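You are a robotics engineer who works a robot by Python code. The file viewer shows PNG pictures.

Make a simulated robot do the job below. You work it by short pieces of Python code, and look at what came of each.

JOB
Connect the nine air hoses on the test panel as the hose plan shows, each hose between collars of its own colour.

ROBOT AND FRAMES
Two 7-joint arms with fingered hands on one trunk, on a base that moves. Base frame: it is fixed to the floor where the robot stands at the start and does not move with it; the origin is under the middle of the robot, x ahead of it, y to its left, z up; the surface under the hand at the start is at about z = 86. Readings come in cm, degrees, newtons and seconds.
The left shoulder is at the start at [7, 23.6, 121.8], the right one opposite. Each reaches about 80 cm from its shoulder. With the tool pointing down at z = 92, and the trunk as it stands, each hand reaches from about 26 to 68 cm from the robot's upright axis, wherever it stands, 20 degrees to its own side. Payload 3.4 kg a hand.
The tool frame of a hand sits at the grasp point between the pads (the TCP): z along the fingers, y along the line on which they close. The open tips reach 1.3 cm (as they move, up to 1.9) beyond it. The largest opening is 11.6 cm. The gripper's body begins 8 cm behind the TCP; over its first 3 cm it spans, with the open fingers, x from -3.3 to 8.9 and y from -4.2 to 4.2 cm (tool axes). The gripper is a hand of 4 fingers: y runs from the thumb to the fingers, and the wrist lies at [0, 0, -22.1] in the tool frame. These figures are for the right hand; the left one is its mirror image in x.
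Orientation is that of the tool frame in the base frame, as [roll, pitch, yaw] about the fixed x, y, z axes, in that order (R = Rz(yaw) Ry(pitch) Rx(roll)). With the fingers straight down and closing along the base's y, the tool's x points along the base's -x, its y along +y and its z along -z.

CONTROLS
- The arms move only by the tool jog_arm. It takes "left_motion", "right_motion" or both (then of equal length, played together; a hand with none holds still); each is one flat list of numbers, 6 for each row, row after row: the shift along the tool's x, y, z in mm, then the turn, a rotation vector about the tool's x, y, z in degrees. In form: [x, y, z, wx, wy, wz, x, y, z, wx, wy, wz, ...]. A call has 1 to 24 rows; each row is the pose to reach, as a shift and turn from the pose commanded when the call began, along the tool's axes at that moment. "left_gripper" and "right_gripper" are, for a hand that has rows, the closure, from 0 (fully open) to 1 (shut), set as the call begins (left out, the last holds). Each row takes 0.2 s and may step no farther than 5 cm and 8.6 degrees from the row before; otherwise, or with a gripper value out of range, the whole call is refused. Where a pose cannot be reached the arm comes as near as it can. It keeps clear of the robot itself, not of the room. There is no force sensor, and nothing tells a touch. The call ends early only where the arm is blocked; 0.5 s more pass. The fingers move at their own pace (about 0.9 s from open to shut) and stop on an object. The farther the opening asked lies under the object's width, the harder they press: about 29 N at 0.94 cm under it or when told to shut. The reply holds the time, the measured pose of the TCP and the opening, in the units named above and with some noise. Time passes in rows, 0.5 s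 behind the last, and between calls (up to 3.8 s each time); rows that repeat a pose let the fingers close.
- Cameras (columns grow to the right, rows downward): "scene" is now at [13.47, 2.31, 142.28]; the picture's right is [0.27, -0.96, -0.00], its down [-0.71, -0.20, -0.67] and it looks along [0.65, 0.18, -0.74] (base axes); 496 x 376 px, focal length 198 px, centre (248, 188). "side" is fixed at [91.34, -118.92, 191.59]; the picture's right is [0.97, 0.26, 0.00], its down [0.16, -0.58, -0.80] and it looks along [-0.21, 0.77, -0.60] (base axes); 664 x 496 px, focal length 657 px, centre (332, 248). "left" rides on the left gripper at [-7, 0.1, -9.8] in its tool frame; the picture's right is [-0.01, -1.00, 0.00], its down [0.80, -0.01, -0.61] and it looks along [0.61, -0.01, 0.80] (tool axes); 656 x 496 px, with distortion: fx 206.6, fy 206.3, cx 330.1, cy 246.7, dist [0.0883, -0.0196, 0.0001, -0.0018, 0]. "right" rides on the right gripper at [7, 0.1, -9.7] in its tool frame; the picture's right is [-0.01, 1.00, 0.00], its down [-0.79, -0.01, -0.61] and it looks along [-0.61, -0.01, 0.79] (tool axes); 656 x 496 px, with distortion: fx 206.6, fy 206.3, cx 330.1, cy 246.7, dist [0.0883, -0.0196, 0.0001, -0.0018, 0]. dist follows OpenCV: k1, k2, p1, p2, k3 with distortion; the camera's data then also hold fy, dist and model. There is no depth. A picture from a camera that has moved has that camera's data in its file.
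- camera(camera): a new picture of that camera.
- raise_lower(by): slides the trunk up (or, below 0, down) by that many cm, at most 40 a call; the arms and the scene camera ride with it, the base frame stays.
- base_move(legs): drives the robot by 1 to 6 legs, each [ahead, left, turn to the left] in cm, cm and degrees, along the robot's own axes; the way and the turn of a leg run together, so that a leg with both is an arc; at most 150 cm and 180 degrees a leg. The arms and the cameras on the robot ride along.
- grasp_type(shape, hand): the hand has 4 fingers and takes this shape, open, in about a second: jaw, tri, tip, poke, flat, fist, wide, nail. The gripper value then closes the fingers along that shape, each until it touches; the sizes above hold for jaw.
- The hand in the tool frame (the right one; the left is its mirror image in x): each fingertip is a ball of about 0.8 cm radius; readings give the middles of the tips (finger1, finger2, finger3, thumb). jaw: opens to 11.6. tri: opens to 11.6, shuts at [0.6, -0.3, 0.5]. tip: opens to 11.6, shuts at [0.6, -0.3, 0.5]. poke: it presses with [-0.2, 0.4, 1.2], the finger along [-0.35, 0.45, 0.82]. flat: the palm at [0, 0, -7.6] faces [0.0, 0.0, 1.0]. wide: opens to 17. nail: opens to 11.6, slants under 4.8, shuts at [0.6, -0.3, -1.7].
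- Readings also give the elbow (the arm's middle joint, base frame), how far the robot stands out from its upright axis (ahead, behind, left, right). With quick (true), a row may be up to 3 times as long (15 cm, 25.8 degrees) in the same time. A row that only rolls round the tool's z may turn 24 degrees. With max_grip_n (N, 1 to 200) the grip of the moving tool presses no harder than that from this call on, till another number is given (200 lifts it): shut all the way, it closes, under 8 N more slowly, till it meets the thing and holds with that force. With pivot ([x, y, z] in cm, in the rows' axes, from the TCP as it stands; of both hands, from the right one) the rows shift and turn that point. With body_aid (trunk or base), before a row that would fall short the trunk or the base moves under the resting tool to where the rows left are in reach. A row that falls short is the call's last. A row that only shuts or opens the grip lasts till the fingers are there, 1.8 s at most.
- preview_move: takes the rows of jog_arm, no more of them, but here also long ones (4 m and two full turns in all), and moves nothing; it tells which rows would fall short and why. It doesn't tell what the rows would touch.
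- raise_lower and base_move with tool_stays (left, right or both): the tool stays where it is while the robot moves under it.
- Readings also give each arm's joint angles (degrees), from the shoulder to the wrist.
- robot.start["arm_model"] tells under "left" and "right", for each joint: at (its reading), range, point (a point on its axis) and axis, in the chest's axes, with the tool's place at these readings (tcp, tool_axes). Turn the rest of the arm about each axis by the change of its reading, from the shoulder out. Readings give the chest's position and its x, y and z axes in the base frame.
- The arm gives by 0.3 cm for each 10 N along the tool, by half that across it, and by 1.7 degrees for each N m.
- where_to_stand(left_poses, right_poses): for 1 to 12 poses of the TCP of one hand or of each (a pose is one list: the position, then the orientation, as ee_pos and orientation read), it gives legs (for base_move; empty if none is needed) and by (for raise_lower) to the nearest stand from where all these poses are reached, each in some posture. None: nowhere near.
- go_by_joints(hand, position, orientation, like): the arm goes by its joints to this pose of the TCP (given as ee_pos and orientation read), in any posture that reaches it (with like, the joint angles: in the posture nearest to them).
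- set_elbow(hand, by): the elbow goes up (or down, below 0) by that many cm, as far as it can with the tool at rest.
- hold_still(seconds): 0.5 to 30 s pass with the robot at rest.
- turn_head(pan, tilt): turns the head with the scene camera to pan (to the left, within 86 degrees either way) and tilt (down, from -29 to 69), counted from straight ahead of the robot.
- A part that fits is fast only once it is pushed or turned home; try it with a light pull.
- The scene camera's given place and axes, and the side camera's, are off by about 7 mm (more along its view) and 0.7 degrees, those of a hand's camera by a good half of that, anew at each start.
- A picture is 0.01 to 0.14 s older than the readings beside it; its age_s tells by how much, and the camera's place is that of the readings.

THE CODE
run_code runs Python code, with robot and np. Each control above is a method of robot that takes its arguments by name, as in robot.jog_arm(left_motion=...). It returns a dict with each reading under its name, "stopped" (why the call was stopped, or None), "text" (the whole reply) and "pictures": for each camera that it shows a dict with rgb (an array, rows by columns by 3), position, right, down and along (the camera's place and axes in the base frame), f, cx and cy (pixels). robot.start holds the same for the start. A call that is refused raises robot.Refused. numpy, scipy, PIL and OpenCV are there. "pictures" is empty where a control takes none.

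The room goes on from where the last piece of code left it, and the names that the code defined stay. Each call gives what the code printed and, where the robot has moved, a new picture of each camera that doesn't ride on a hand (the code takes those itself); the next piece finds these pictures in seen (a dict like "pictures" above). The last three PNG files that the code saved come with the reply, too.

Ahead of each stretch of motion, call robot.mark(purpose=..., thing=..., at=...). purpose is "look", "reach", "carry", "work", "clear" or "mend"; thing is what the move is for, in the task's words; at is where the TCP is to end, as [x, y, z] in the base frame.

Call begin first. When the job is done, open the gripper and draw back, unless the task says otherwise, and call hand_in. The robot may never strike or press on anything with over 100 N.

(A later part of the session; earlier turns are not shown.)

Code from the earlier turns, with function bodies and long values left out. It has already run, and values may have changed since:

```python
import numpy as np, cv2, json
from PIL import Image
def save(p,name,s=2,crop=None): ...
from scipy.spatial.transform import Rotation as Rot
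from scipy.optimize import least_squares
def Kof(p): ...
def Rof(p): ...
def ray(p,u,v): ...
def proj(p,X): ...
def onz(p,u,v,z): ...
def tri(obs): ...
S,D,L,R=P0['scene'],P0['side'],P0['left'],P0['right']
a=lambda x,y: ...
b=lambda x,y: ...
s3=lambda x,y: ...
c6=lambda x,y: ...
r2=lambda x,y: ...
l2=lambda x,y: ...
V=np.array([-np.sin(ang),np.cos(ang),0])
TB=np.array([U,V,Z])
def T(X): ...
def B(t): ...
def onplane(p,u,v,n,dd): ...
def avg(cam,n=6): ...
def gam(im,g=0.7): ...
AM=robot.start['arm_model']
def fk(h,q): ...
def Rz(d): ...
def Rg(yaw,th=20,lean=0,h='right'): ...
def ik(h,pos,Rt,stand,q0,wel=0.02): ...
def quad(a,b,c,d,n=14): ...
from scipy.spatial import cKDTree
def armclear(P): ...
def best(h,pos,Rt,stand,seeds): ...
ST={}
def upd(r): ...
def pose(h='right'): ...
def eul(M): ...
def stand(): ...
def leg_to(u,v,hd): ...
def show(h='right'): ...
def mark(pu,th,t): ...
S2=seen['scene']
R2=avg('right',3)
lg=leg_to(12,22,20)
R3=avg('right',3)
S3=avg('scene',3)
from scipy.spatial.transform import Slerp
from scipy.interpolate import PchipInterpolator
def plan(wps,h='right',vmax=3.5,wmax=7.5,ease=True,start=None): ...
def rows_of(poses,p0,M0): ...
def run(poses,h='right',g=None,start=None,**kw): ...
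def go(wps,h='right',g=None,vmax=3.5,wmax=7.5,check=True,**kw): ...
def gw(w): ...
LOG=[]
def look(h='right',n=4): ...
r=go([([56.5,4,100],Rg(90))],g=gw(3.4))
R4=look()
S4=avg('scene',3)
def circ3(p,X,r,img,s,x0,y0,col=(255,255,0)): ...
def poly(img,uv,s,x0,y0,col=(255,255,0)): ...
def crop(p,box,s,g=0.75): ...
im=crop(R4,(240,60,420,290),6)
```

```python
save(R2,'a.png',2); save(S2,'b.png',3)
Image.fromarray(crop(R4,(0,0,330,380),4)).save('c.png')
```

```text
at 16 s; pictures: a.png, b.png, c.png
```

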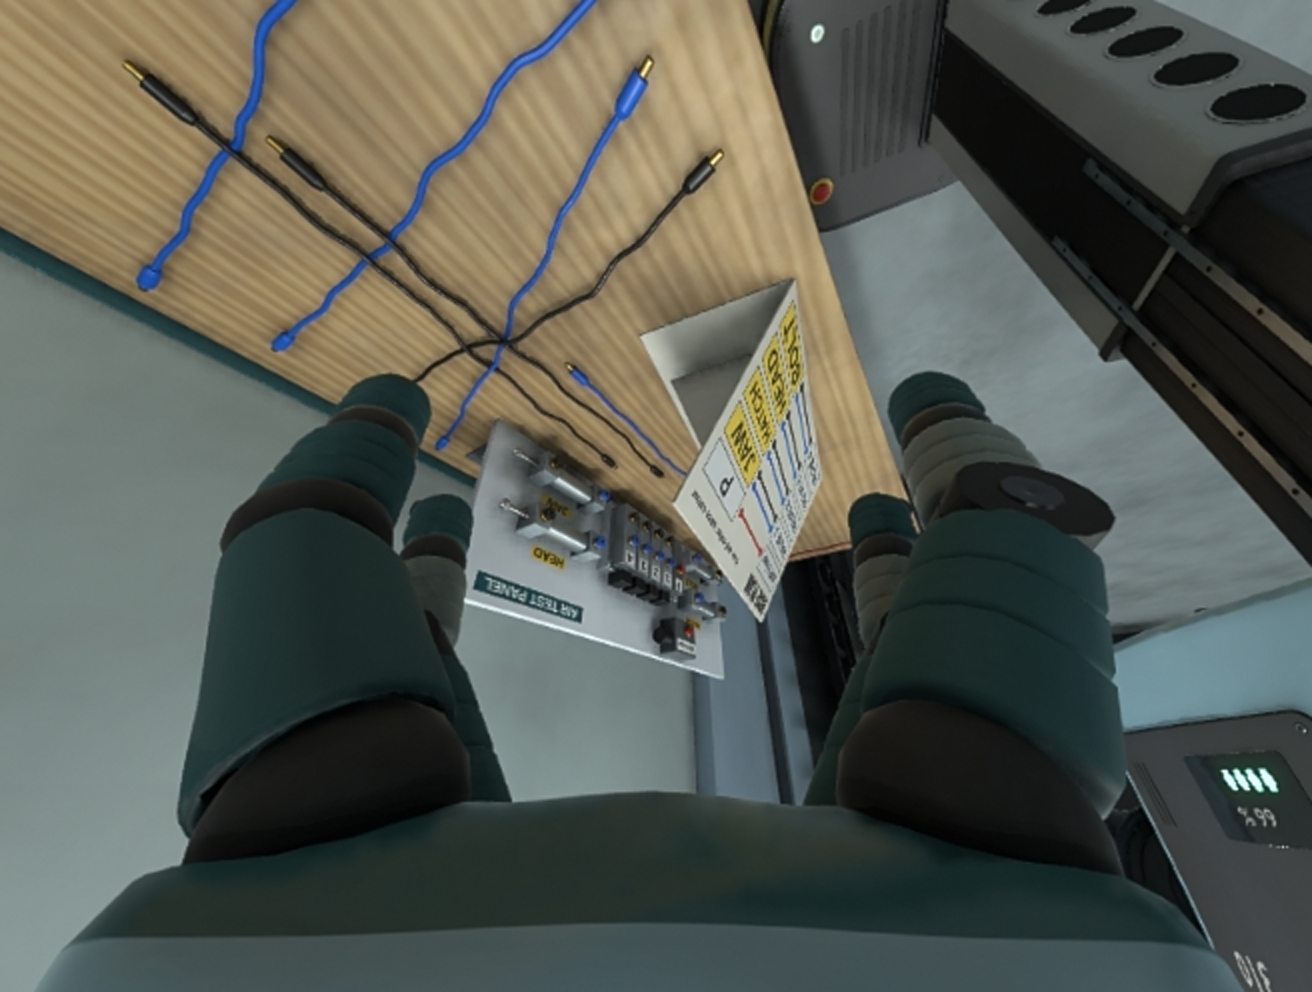

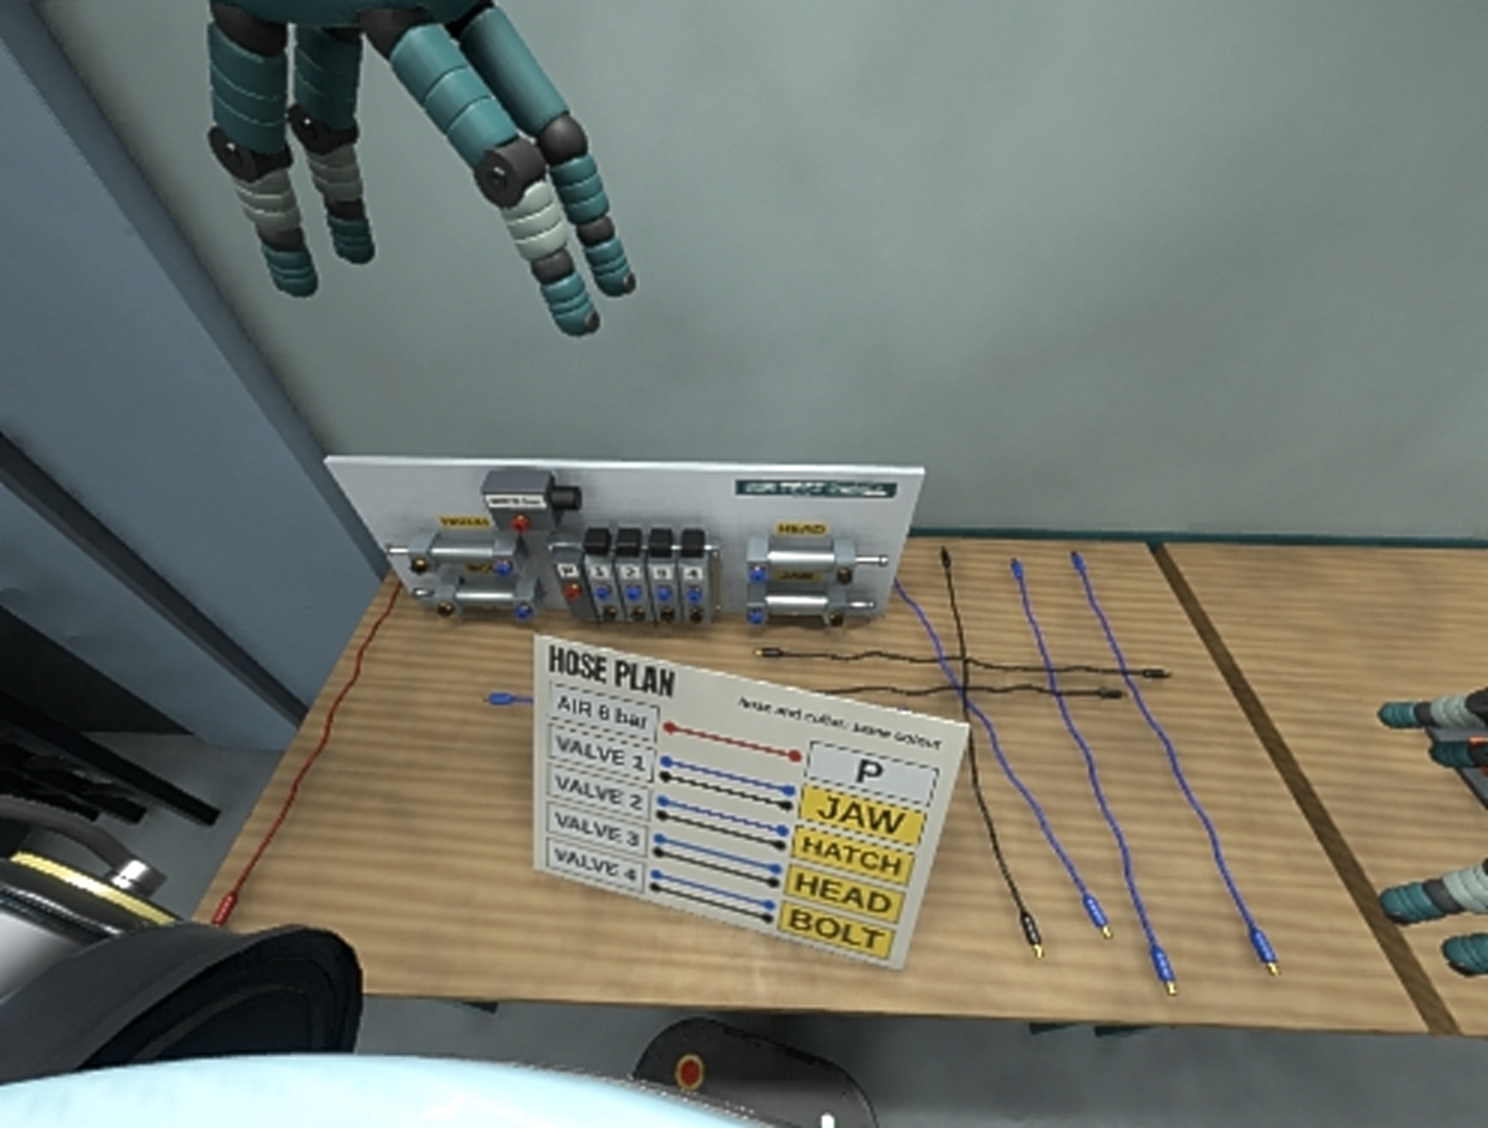

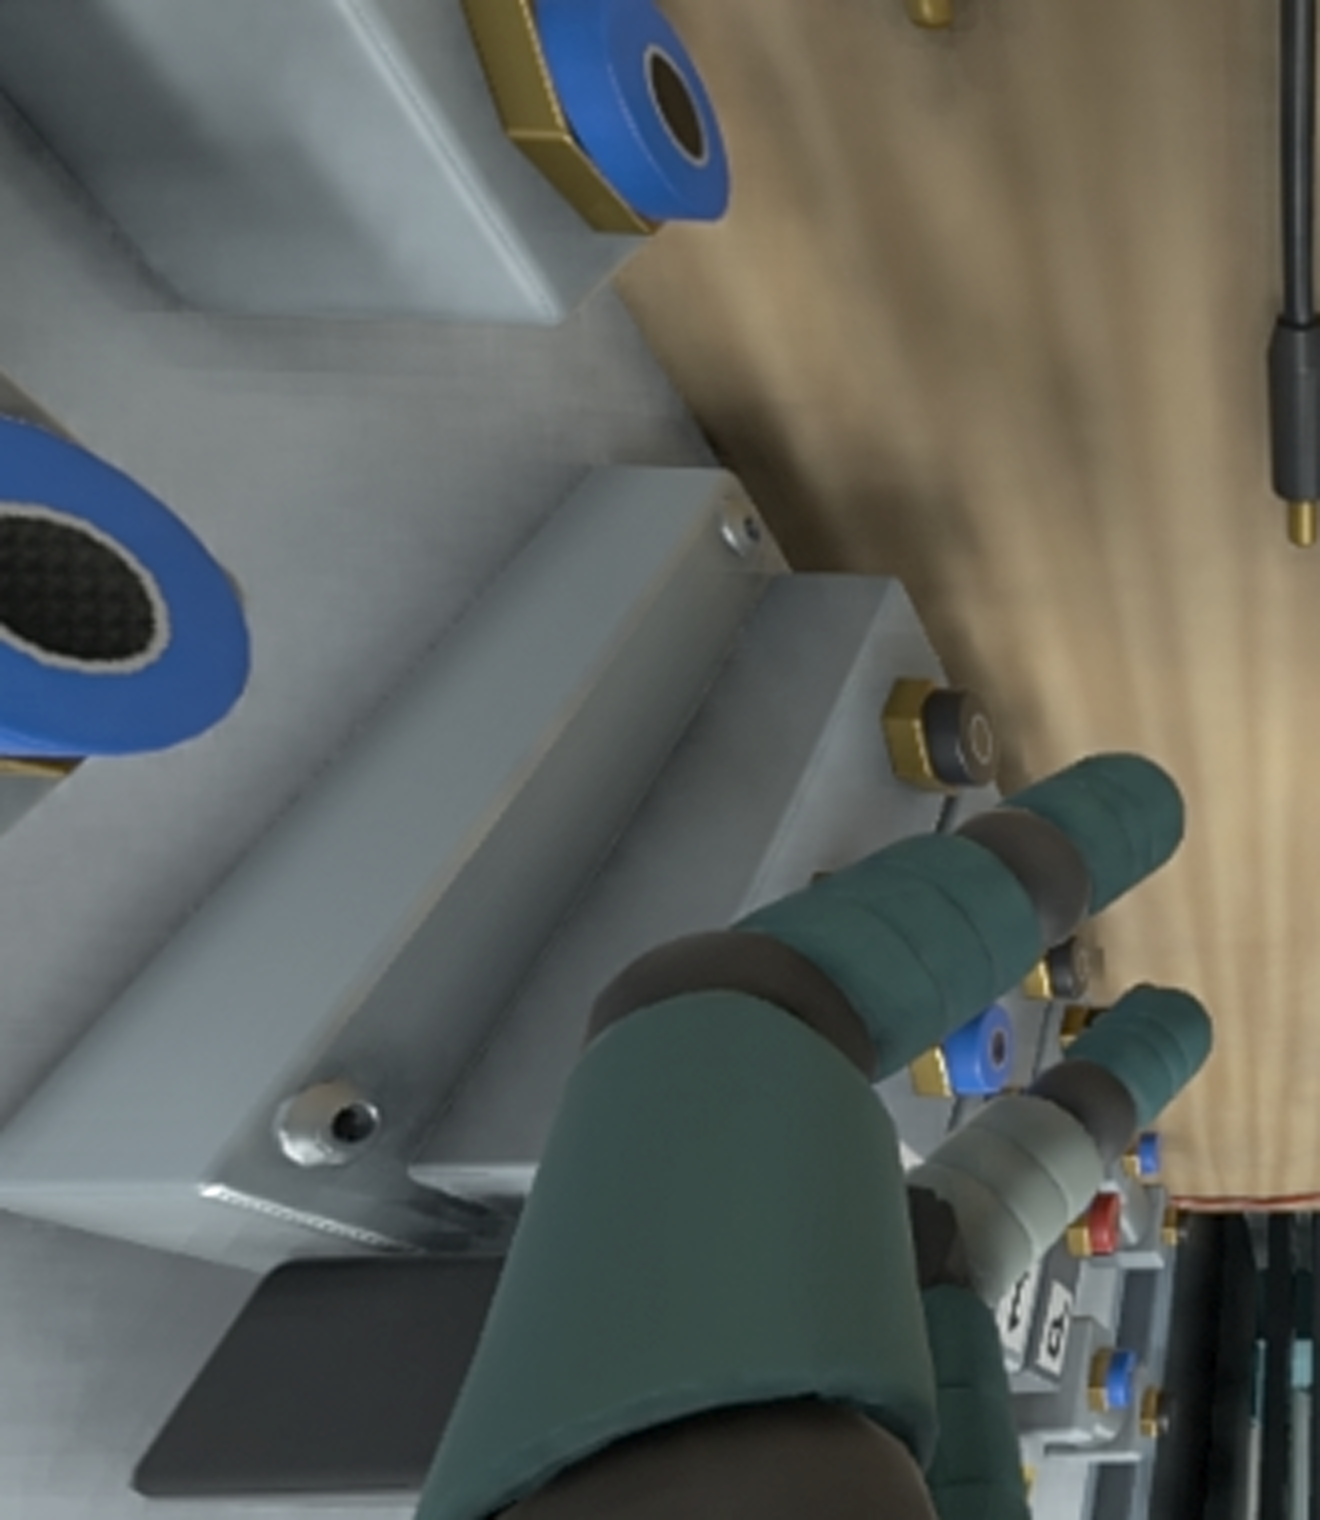

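```python
def ob(p,cam,s,x0=0,y0=0): return lambda x,y:(p,cam,x0+x/s-0.5,y0+y/s-0.5)
a=ob(D,'side',4,140,60); b=ob(D,'side',4,140,260); s3=ob(S,'scene',3); c6=ob(S,'scene',6,70,90); r2=ob(R,'right',2); l2=ob(L,'left',2)
q2=ob(R2,'right',2); t3=ob(S2,'scene',3); u3=ob(S3,'scene',3); w2=ob(R3,'right',2); w6=ob(R3,'right',6,240,0); x2=ob(R4,'right',2); x4=ob(R4,'right',4); x6=ob(R4,'right',6,240,60); r6=ob(R,'right',6,220,140)
OBS={
'blueD near':[b(70,676),s3(1423,942),r2(308,132),t3(1275,974)],
'blueC near':[b(82,497),s3(1294,966),r2(400,66),l2(1188,268),t3(1173,993)],
'blueB near':[b(192,432),s3(1205,895),r2(475,124),l2(1159,231),q2(650,57),t3(1108,937)],
'blackD near':[b(184,328),s3(1120,919),r2(542,66),l2(1067,273),q2(721,151),t3(1039,956)],
'blackA right':[b(739,648),s3(1200,618),r6(173,430),q2(268,138)],
'blackB right':[b(806,780),s3(1250,597),r6(68,516),q2(125,63)],
'blackA left':[r2(937,316),x6(514,456),w6(495,259),q2(663,476)],
'blackB left':[r6(1282,285),x4(933,22),t3(754,652)],
'blueA right':[a(686,1032),r6(753,206),q2(567,364)],
'blueA left':[r2(1266,201),l2(388,141),s3(434,623),w6(574,1150),u3(589,716)],
'red near':[w2(826,467),u3(394,1039)],
'cross':[b(757,315),r6(622,326),q2(504,342),t3(964,688)],
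'signTL':[a(616,288),s3(476,500),l2(491,198),q2(761,622),w2(773,459),t3(535,634),u3(716,654)],
'signTR':[a(408,634),s3(1048,601),l2(1258,159),r2(718,237),q2(674,503),t3(969,723)],
'signBR':[a(213,960),s3(946,936),q2(794,279),t3(901,968)],
'signbR':[a(510,1007),l2(995,108),r2(694,249),q2(640,336)],
'signbL':[a(683,625),l2(562,132),r2(1087,217),w6(675,787),x6(763,972)],
'gus':[a(638,686),w6(787,512),x6(967,711),l2(646,144)],
'panTL':[a(948,68),c6(45,100),q2(724,677),w2(549,611),t3(326,461),u3(367,488)],
'panTR':[a(1000,612),c6(1512,127),r2(762,598),t3(924,472),u3(1046,402)],
'panBR':[a(977,1012),c6(1397,530),r6(865,515),q2(497,420)],
'HEADk':[c6(1313,407),r6(1103,550),q2(549,516)],
'JAWk':[c6(1286,524),r6(1044,437)],
'JAWb':[c6(1100,523),x4(676,104),t3(756,619),u3(860,577)],
'V4k':[x4(981,738),w6(215,380),t3(696,616),u3(799,587)],
'V2b':[x4(998,1050),c6(802,454),w6(258,850),t3(633,594)],
'screw':[x4(352,1123),w2(449,125)],
'screw2':[x4(751,530),w2(491,54)],
}
CAL={c:np.zeros(6) for c in ['right','left','scene','side']}
def cal(p,cam,x=None):
    x=CAL[cam] if x is None else x
    M=Rof(p); u_,_,v_=np.linalg.svd(M); M=u_@v_; q=dict(p); q['position']=np.array(p['position'])+M@x[:3]; M=M@Rot.from_rotvec(np.radians(x[3:])).as_matrix()
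    q['right'],q['down'],q['along']=M.T; return q
tipobs=[(R4,3,x6(243,861)),(R4,0,x6(840,862)),(R4,2,x6(303,1192)),(R4,1,x6(783,1195))]
def BA():
    names=list(OBS); cams=list(CAL); X0=np.array([tri([(cal(p,c),u,v) for p,c,u,v in OBS[n]])[0] for n in names])
    def f(x):
        C=dict(zip(cams,x[:24].reshape(4,6))); X=x[24:].reshape(-1,3); res=[]; cache={}
        for n,Xi in zip(names,X):
            for p,c,u,v in OBS[n]:
                if id(p) not in cache: cache[id(p)]=cal(p,c,C[c])
                res+=list((proj(cache[id(p)],Xi)-[u,v])/0.6)
        for p,i,(_,c,u,v) in tipobs: res+=list((proj(cal(p,c,C[c]),p['tcp']+p['Rt']@np.array(p['tips'][i]))-[u,v])/1.5)
        for c in cams: res+=list(C[c]/(np.array([.25,.25,.3,.3,.3,.3])*(1 if c in('left','right') else 1.8)))
        return np.array(res)
    s=least_squares(f,np.r_[np.concatenate([CAL[c] for c in cams]),X0.ravel()],loss='soft_l1')
    cov=np.linalg.inv(s.jac.T@s.jac); sd=np.sqrt(np.diag(cov))
    for i,c in enumerate(cams): CAL[c]=s.x[6*i:6*i+6]; print(c,CAL[c],sd[6*i:6*i+6])
    k=0; out={}
    for n,Xi in zip(names,s.x[24:].reshape(-1,3)):
        m=len(OBS[n]); print(n,T(Xi),np.linalg.norm(s.fun[k:k+2*m].reshape(-1,2),axis=1).round(1)*0.6); k+=2*m; out[n]=T(Xi)
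    print(s.fun[k:k+8]*1.5); return out
PT=BA()
```

```text
right [ 0.11  0.1   0.49 -0.07 -0.1  -0.48] [0.05 0.05 0.1  0.07 0.08 0.09]
left [ 0.21  0.2  -0.18  0.32  0.02 -0.1 ] [0.17 0.16 0.14 0.17 0.13 0.14]
scene [ 0.08 -0.33 -1.05 -0.49 -0.   -0.23] [0.18 0.19 0.13 0.15 0.15 0.11]
side [ 0.01 -0.31 -0.07  0.17  0.01 -0.02] [0.36 0.37 0.31 0.13 0.13 0.15]
blueD near [ 23.93 -56.26  86.78] [0.12 0.36 0.18 0.06]
blueC near [ 22.02 -44.82  86.76] [0.18 0.24 0.42 0.24 0.3 ]
blueB near [ 26.92 -40.27  86.67] [0.66 0.18 0.18 0.06 0.42 0.24]
blackD near [ 24.96 -32.29  86.7 ] [0.18 0.12 0.48 0.3  0.66 0.24]
blackA right [ 56.64 -54.1   86.79] [0.18 0.3  0.66 0.18]
blackB right [ 59.98 -61.69  86.79] [0.36 0.24 0.78 0.36]
blackA left [57.14  6.22 86.48] [0.42 0.48 0.6  0.96]
blackB left [62.69 -1.59 86.36] [0.36 0.06 0.3 ]
blueA right [ 52.81 -24.    86.8 ] [0.24 0.3  0.54]
blueA left [53.91 36.53 86.37] [0.3  0.3  0.36 0.18 0.3 ]
red near [24.7  56.36 86.69] [0.54 0.42]
cross [ 56.88 -31.    86.96] [1.08 1.08 0.96 0.6 ]
signTL [ 46.91  20.36 112.5 ] [0.18 0.36 0.42 0.12 1.5  0.18 0.24]
signTR [ 38.17 -20.59 112.4 ] [0.18 0.54 0.18 0.36 0.84 0.54]
signBR [ 23.55 -17.54  86.33] [1.02 0.66 0.24 0.12]
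signbR [ 42.14 -21.44  86.2 ] [0.42 0.18 0.3  0.36]
signbL [50.88 19.67 86.15] [0.3  0.66 0.96 0.54 1.74]
gus [48.22 11.62 86.11] [0.78 0.24 0.48 0.36]
panTL [ 70.38  51.93 114.94] [0.78 0.36 0.48 0.84 0.36 0.3 ]
panTR [ 69.95 -21.66 114.86] [0.36 0.48 1.32 0.42 0.42]
panBR [ 70.03 -21.82  86.54] [0.12 0.36 0.42 0.9 ]
HEADk [ 64.37 -13.33 101.62] [0.6  0.36 1.5 ]
JAWk [ 64.71 -13.28  91.75] [0.6  0.42]
JAWb [64.4  -1.87 91.76] [0.66 0.18 0.66 0.72]
V4k [63.83  6.87 92.67] [0.12 0.42 0.96 0.84]
V2b [66.11 16.27 95.15] [ 0.54  1.2  10.86  0.84]
screw [ 67.4   3.9 102.6] [0.06 0.18]
screw2 [67.51  3.96 90.42] [0.18 0.36]
[-0.38 -0.96 -1.17  0.38  0.99  0.34  0.27  0.74]
at 16 s; pictures: none, as the robot has not moved
```

```python
del OBS['V2b']
def oz(o,z): p,c,u,v=o; return T(onz(cal(p,c),u,v,z))
for n,o,z in [('tip',x6(514,460),86.65),('bodyfrontL',x6(470,372),86.65),('bodyfrontR',x6(556,372),86.65),('taperL',x6(462,180),86.65),('taperR',x6(559,180),86.65),('rearL',x6(475,122),86.65),('rearR',x6(543,122),86.65),('pinL',x6(492,420),86.65),('pinR',x6(536,420),86.65),('hoseL',x6(486,60),86.6),('hoseR',x6(529,60),86.6),('blue',x6(728,330),86.35),('blue',x6(757,100),86.35),('blue',x2(757,5),86.35)]: print(n,oz(o,z))
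```

```text
tip [57.16  6.23 86.65]
bodyfrontL [57.79  4.92 86.65]
bodyfrontR [56.48  4.92 86.65]
taperL [57.75  2.55 86.65]
taperR [56.45  2.55 86.65]
rearL [57.53  1.94 86.65]
rearR [56.65  1.94 86.65]
pinL [57.49  5.61 86.65]
pinR [56.8   5.61 86.65]
hoseL [57.36  1.35 86.6 ]
hoseR [56.82  1.35 86.6 ]
blue [53.92  4.51 86.35]
blue [53.88  1.85 86.35]
blue [53.64 -1.72 86.35]
at 16 s; pictures: none, as the robot has not moved
```

```python
def Rg(yaw,th=0,lean=0,h='right',_f=Rg): return _f(yaw,th,lean,h)
_look=look
def look(h='right',n=4):
    p=_look(h,n); c=cal(p,h); c['raw']=p; return c
mark('reach','black hose',[57.1,1.85,87.35])
r=go([([57.0,2.2,94],Rg(90,3)),([57.12,1.85,89.6],Rg(90))],g=gw(2.4)); show(); print(ST['right_fingertips'],ST['right_orientation'])
R5=look(); save(R5,'right.png',2)
def cyl(p,P0,d,segs,img,s,x0,y0,col=(255,255,0)):
    d=d/np.linalg.norm(d); e1=np.cross(d,[0,0,1.]); e1/=np.linalg.norm(e1); e2=np.cross(d,e1); t=np.linspace(0,2*np.pi,40)[:,None]
    for l,r_ in segs: poly(img,proj(p,P0+d*l+r_*(np.cos(t)*e1+np.sin(t)*e2)),s,x0,y0,col)
im=crop(R5,(270,170,390,300),9)
for t in R5['tips']: circ3(R5,R5['tcp']+R5['Rt']@np.array(t),0.8,im,9,270,170)
cyl(R5,B([57.13,4.95,86.68]),V,[(1.2,0.3),(0,0.63),(-2.4,0.63),(-3,0.42)],im,9,270,170,(255,0,255))
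Image.fromarray(im).save('a.png')
```

```text
t 17.5 right tcp(T) [57.1   1.82 89.53] w 2.4 q [  37.   69.  -81.  101.   61.  -55. -120.] el [ 43. -18. 130.] stand [ 11.6  21.7  20.9 139.5]
[[1.92, 1.99, 0.44], [-1.94, 2.01, 0.48], [-1.86, -1.97, 0.49], [1.89, -2.0, 0.52]] [179.9, -0.1, -75.8]
at 17 s; pictures: scene, side, right.png, a.png
```

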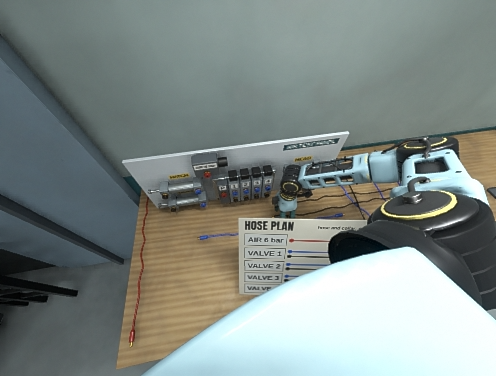

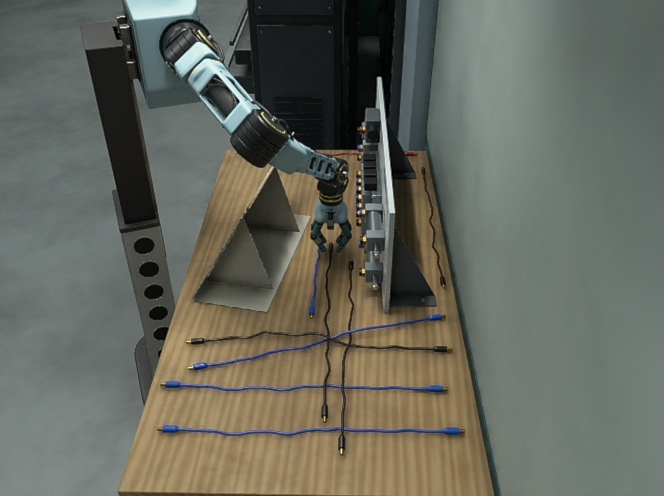

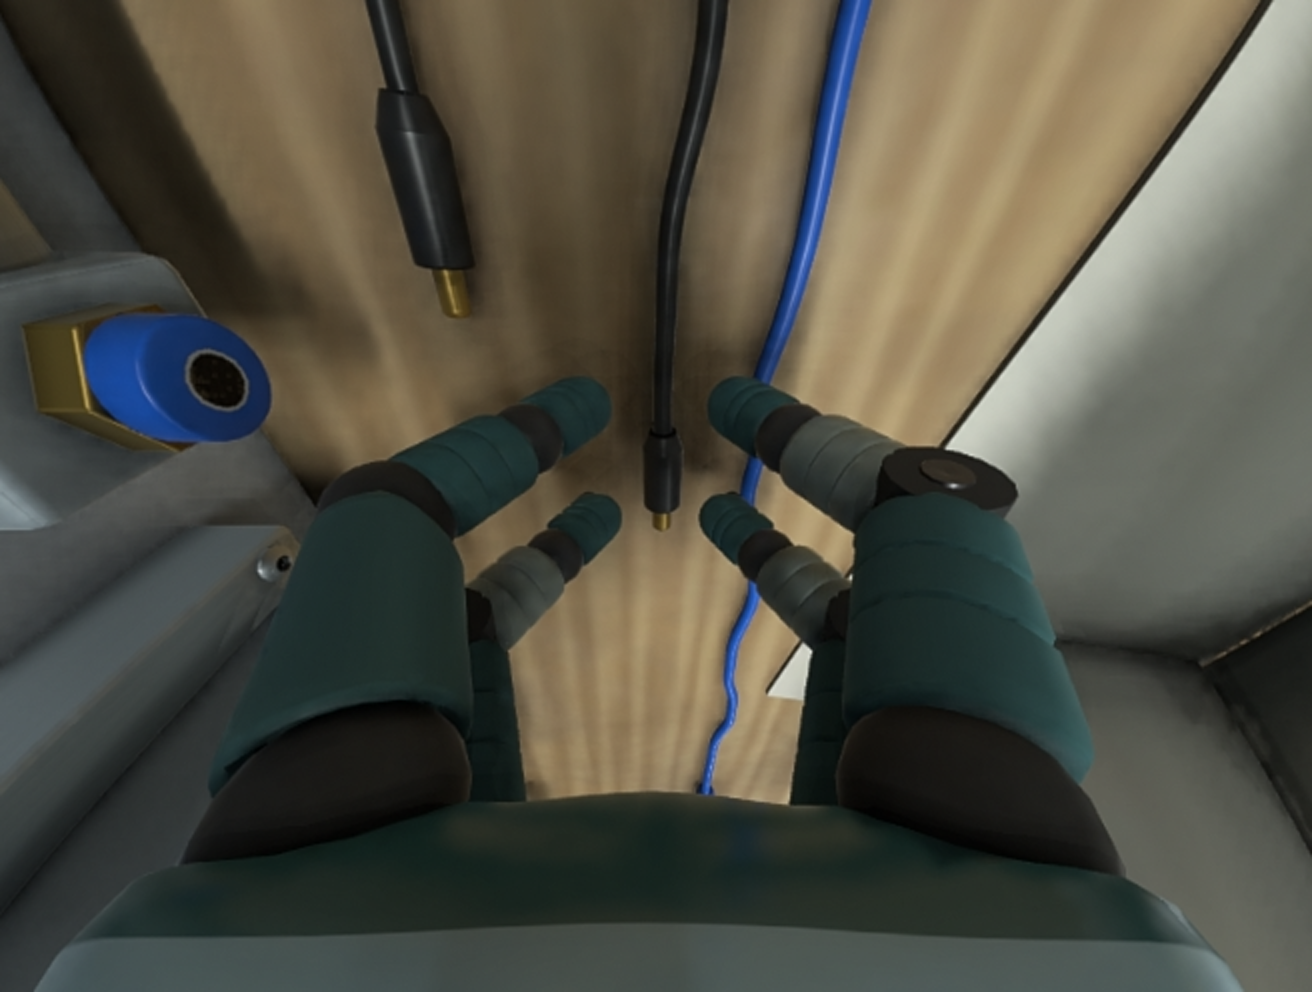

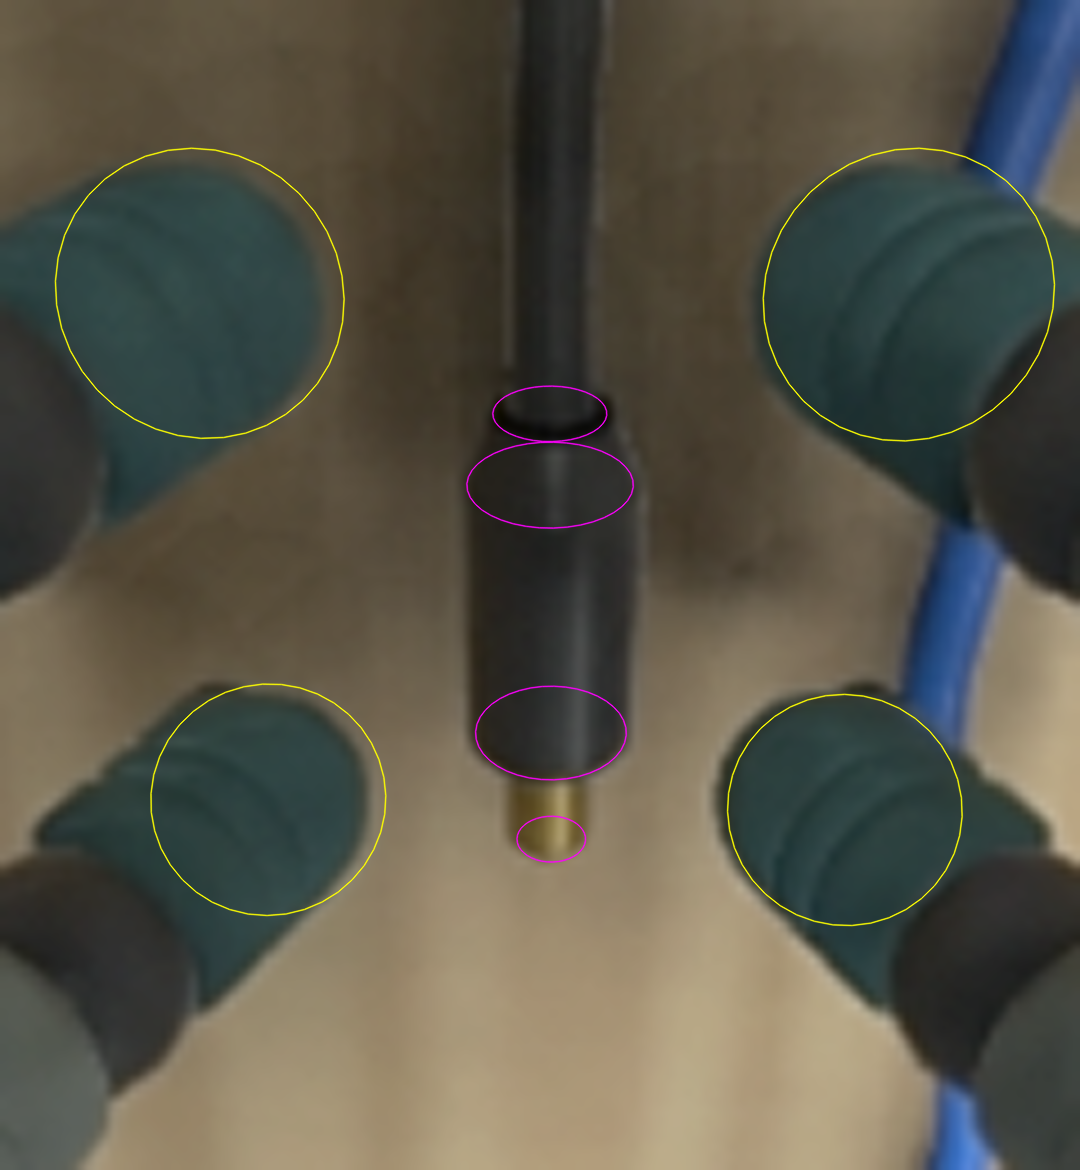

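```python
def grip(g,h='right',n=1,**kw):
    return upd(robot.jog_arm(**{h+'_motion':[0.]*6*n,h+'_gripper':float(g)},**kw))
r=go([([57.1,1.85,87.33],Rg(90))],vmax=1.0,check=False); show()
grip(1.0); show(); print(ST['right_fingertips'])
R6=look()
mark('carry','black hose',[58,42,91.8])
p=T(pose()[0]); r=go([(p+[0,1.5,4],Rg(90))],vmax=1.5,check=False); show(); print(ST['right_fingertips'])
R7=look(); save(R7,'right.png',2)
Image.fromarray(np.hstack([crop(R6,(290,170,370,310),8),crop(R7,(290,170,370,310),8)])).save('a.png')
save(avg('side',1),'side.png',8,(290,200,380,290))
```

```text
t 18.6 right tcp(T) [57.08  1.81 87.42] w 2.4 q [  36.   67.  -81.   97.   60.  -53. -120.] el [ 43. -17. 129.] stand [ 11.6  21.7  20.8 139.5]
t 20.3 right tcp(T) [57.12  1.82 87.52] w 0.0 q [  36.   67.  -81.   97.   60.  -53. -120.] el [ 43. -17. 129.] stand [ 11.6  21.7  20.8 139.7]
[[1.9, 0.77, 0.47], [-1.92, 1.15, 0.4], [-1.9, -1.0, 0.38], [1.87, -0.57, 0.58]]
t 21.9 right tcp(T) [56.99  3.1  91.27] w 0.0 q [  38.   70.  -79.  104.   61.  -58. -118.] el [ 43. -18. 130.] stand [ 11.6  21.7  20.9 139.7]
[[1.94, 0.85, 0.64], [-1.99, 0.57, 0.19], [-1.91, -0.26, 0.06], [1.84, -0.61, 0.58]]
at 22 s; pictures: scene, side, right.png, a.png, side.png
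```

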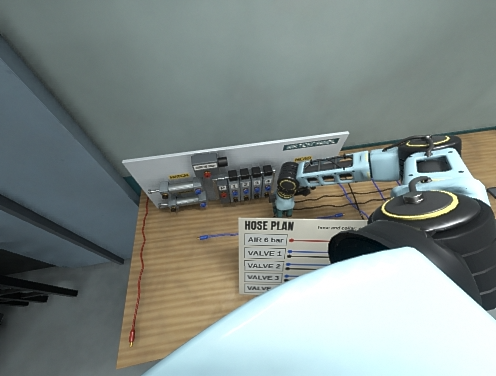

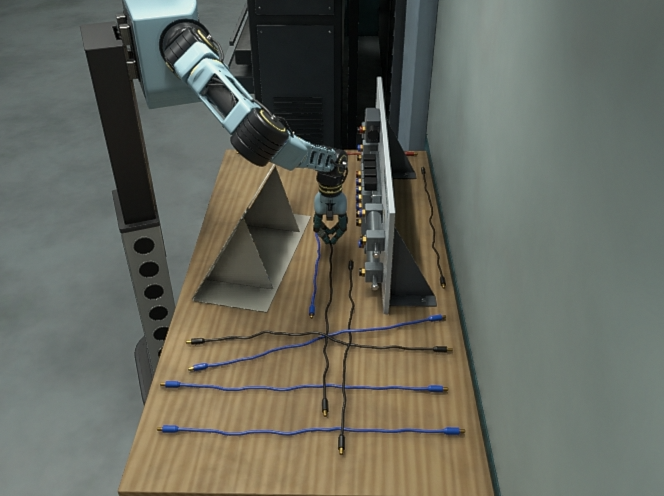

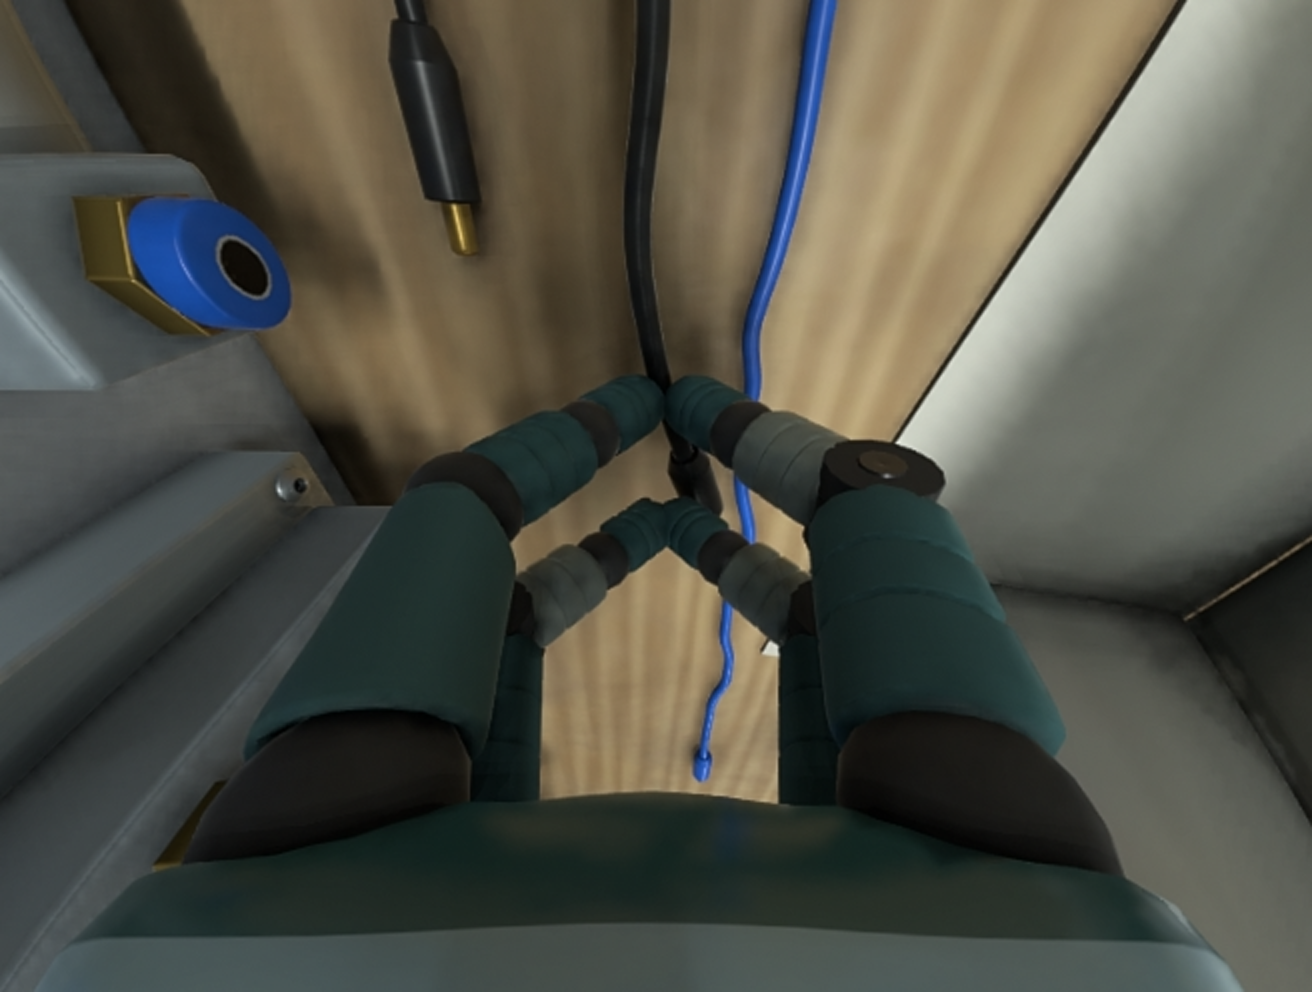

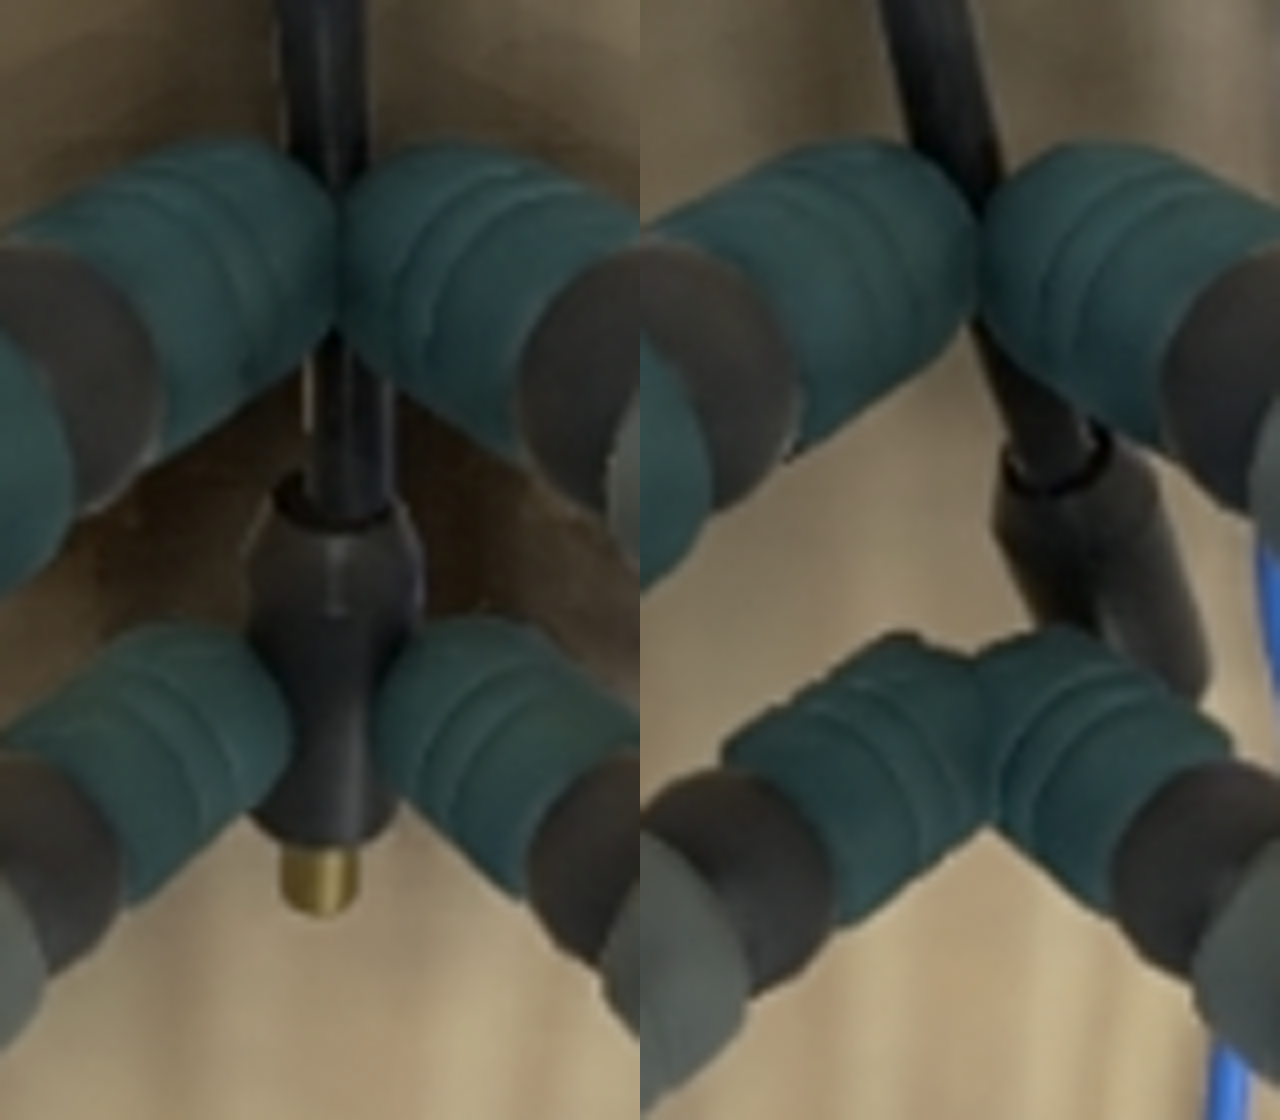

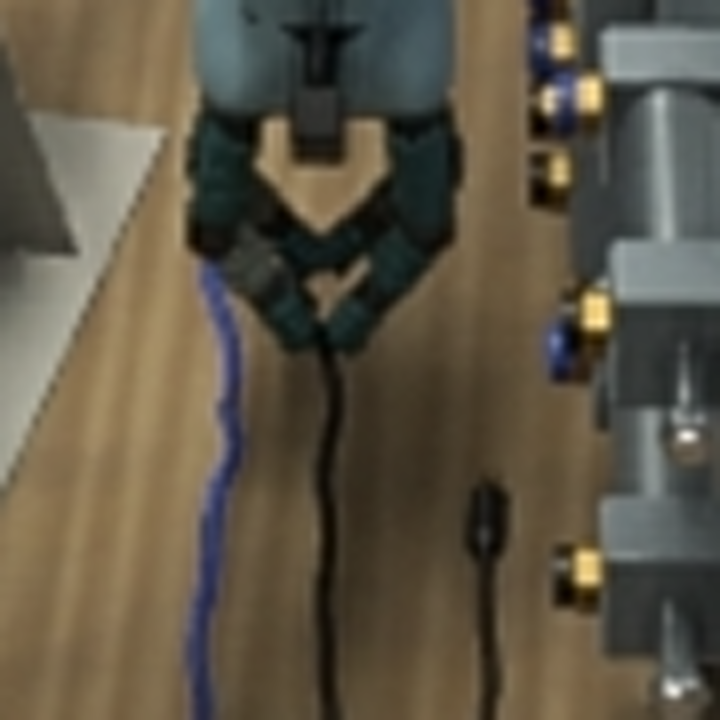

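```python
SIGN=np.vstack([quad([46.9,20.4,112.5],[38.2,-20.6,112.5],[23.5,-17.5,86],[32.3,23.5,86],30),
  quad([44,12.5,107],[48.2,11.6,86],[31,15,86],[31,15,86]),quad([38,-12.5,107],[43.8,-13.5,86],[26,-10,86],[26,-10,86])]); KS=cKDTree(SIGN)
def chest():
    return np.array(ST['chest position'],float),np.array(ST['chest axes'],float).T
def armpts(h='right',q=None):
    c,Rc=chest(); p,Rm,P=fk(h,ST[h+'_joint angles'] if q is None else q); return T(P@Rc.T+c)
def predict(poses,h='right',verbose=False):
    c,Rc=chest(); q=np.array(ST[h+'_joint angles'],float); lo,hi=np.array(AM[h]['range']).T; worst=[99,99]; emax=0
    for p,M in poses:
        q0=q.copy()
        def f(q):
            pp,Rm,P=fk(h,q); return np.r_[pp-Rc.T@(p-c),20*Rot.from_matrix(Rm@(Rc.T@M).T).as_rotvec(),0.002*(q-q0)]
        s=least_squares(f,np.clip(q0,lo+.5,hi-.5),bounds=(lo,hi),max_nfev=30); q=s.x; emax=max(emax,np.linalg.norm(s.fun[:6]))
        cl=armclear(armpts(h,q)); worst=np.minimum(worst,cl)
        if verbose: print(T(p).round(1),q.round(0),np.round(cl,1))
    return worst,q.round(0),round(emax,2)
def pre(wps,h='right',verbose=False): return predict(plan([(B(p),M) for p,M in wps],h),h,verbose)
print(armclear(armpts()))
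print(pre([([58,20,91.5],Rg(90)),([58,35,90.5],Rg(90))],verbose=True))
```

```text
(np.float64(6.515051860465513), np.float64(7.919918603430732))
[57.2  4.9 91.3] [  39.   67.  -79.  103.   60.  -61. -116.] [6.5 7.6]
[57.4  7.9 91.4] [  41.   62.  -79.  102.   59.  -64. -114.] [6.2 7.5]
[57.7 11.2 91.5] [  42.   56.  -79.  100.   58.  -67. -111.] [5.9 7. ]
[57.9 14.5 91.5] [  44.   51.  -79.   97.   57.  -69. -109.] [5.6 4.7]
[58.  17.8 91.5] [  45.   45.  -79.   94.   56.  -71. -107.] [5.1 3.1]
[58.  21.1 91.5] [  46.   39.  -80.   90.   56.  -73. -106.] [4.6 2.8]
[58.  24.4 91.4] [  48.   33.  -80.   85.   55.  -74. -105.] [4.1 2.8]
[58.  27.7 91.2] [  49.   26.  -80.   79.   55.  -74. -105.] [3.4 2.8]
[58.  31.  90.9] [  50.   19.  -80.   71.   55.  -74. -105.] [2.6 2.9]
[58.  33.7 90.6] [  51.   13.  -80.   64.   55.  -74. -106.] [2.  3.6]
[58.  35.  90.5] [  51.   10.  -80.   60.   55.  -73. -107.] [1.7 4. ]
(array([1.74, 2.81]), array([  51.,   10.,  -80.,   60.,   55.,  -73., -107.]), np.float64(0.0))
at 22 s; pictures: none, as the robot has not moved
```

```python
mark('carry','black hose',[57.7,22,91.5])
r=go([([57.7,22,91.5],Rg(90))],vmax=2.5); show(); print(ST['right_fingertips'],armclear(armpts()))
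R8=look(); save(R8,'right.png',2); save(avg('side',1),'side.png',4,(150,150,480,470))
```

```text
t 25.2 right tcp(T) [57.8  21.95 91.45] w 0.0 q [  46.   38.  -78.   90.   54.  -74. -105.] el [ 48.  -5. 124.] stand [ 11.6  21.7  20.9 139.7]
[[1.94, 0.85, 0.64], [-1.99, 0.57, 0.19], [-1.91, -0.26, 0.06], [1.84, -0.61, 0.58]] (np.float64(4.1995096373414675), np.float64(3.392385295919821))
at 25 s; pictures: scene, side, right.png, side.png
```

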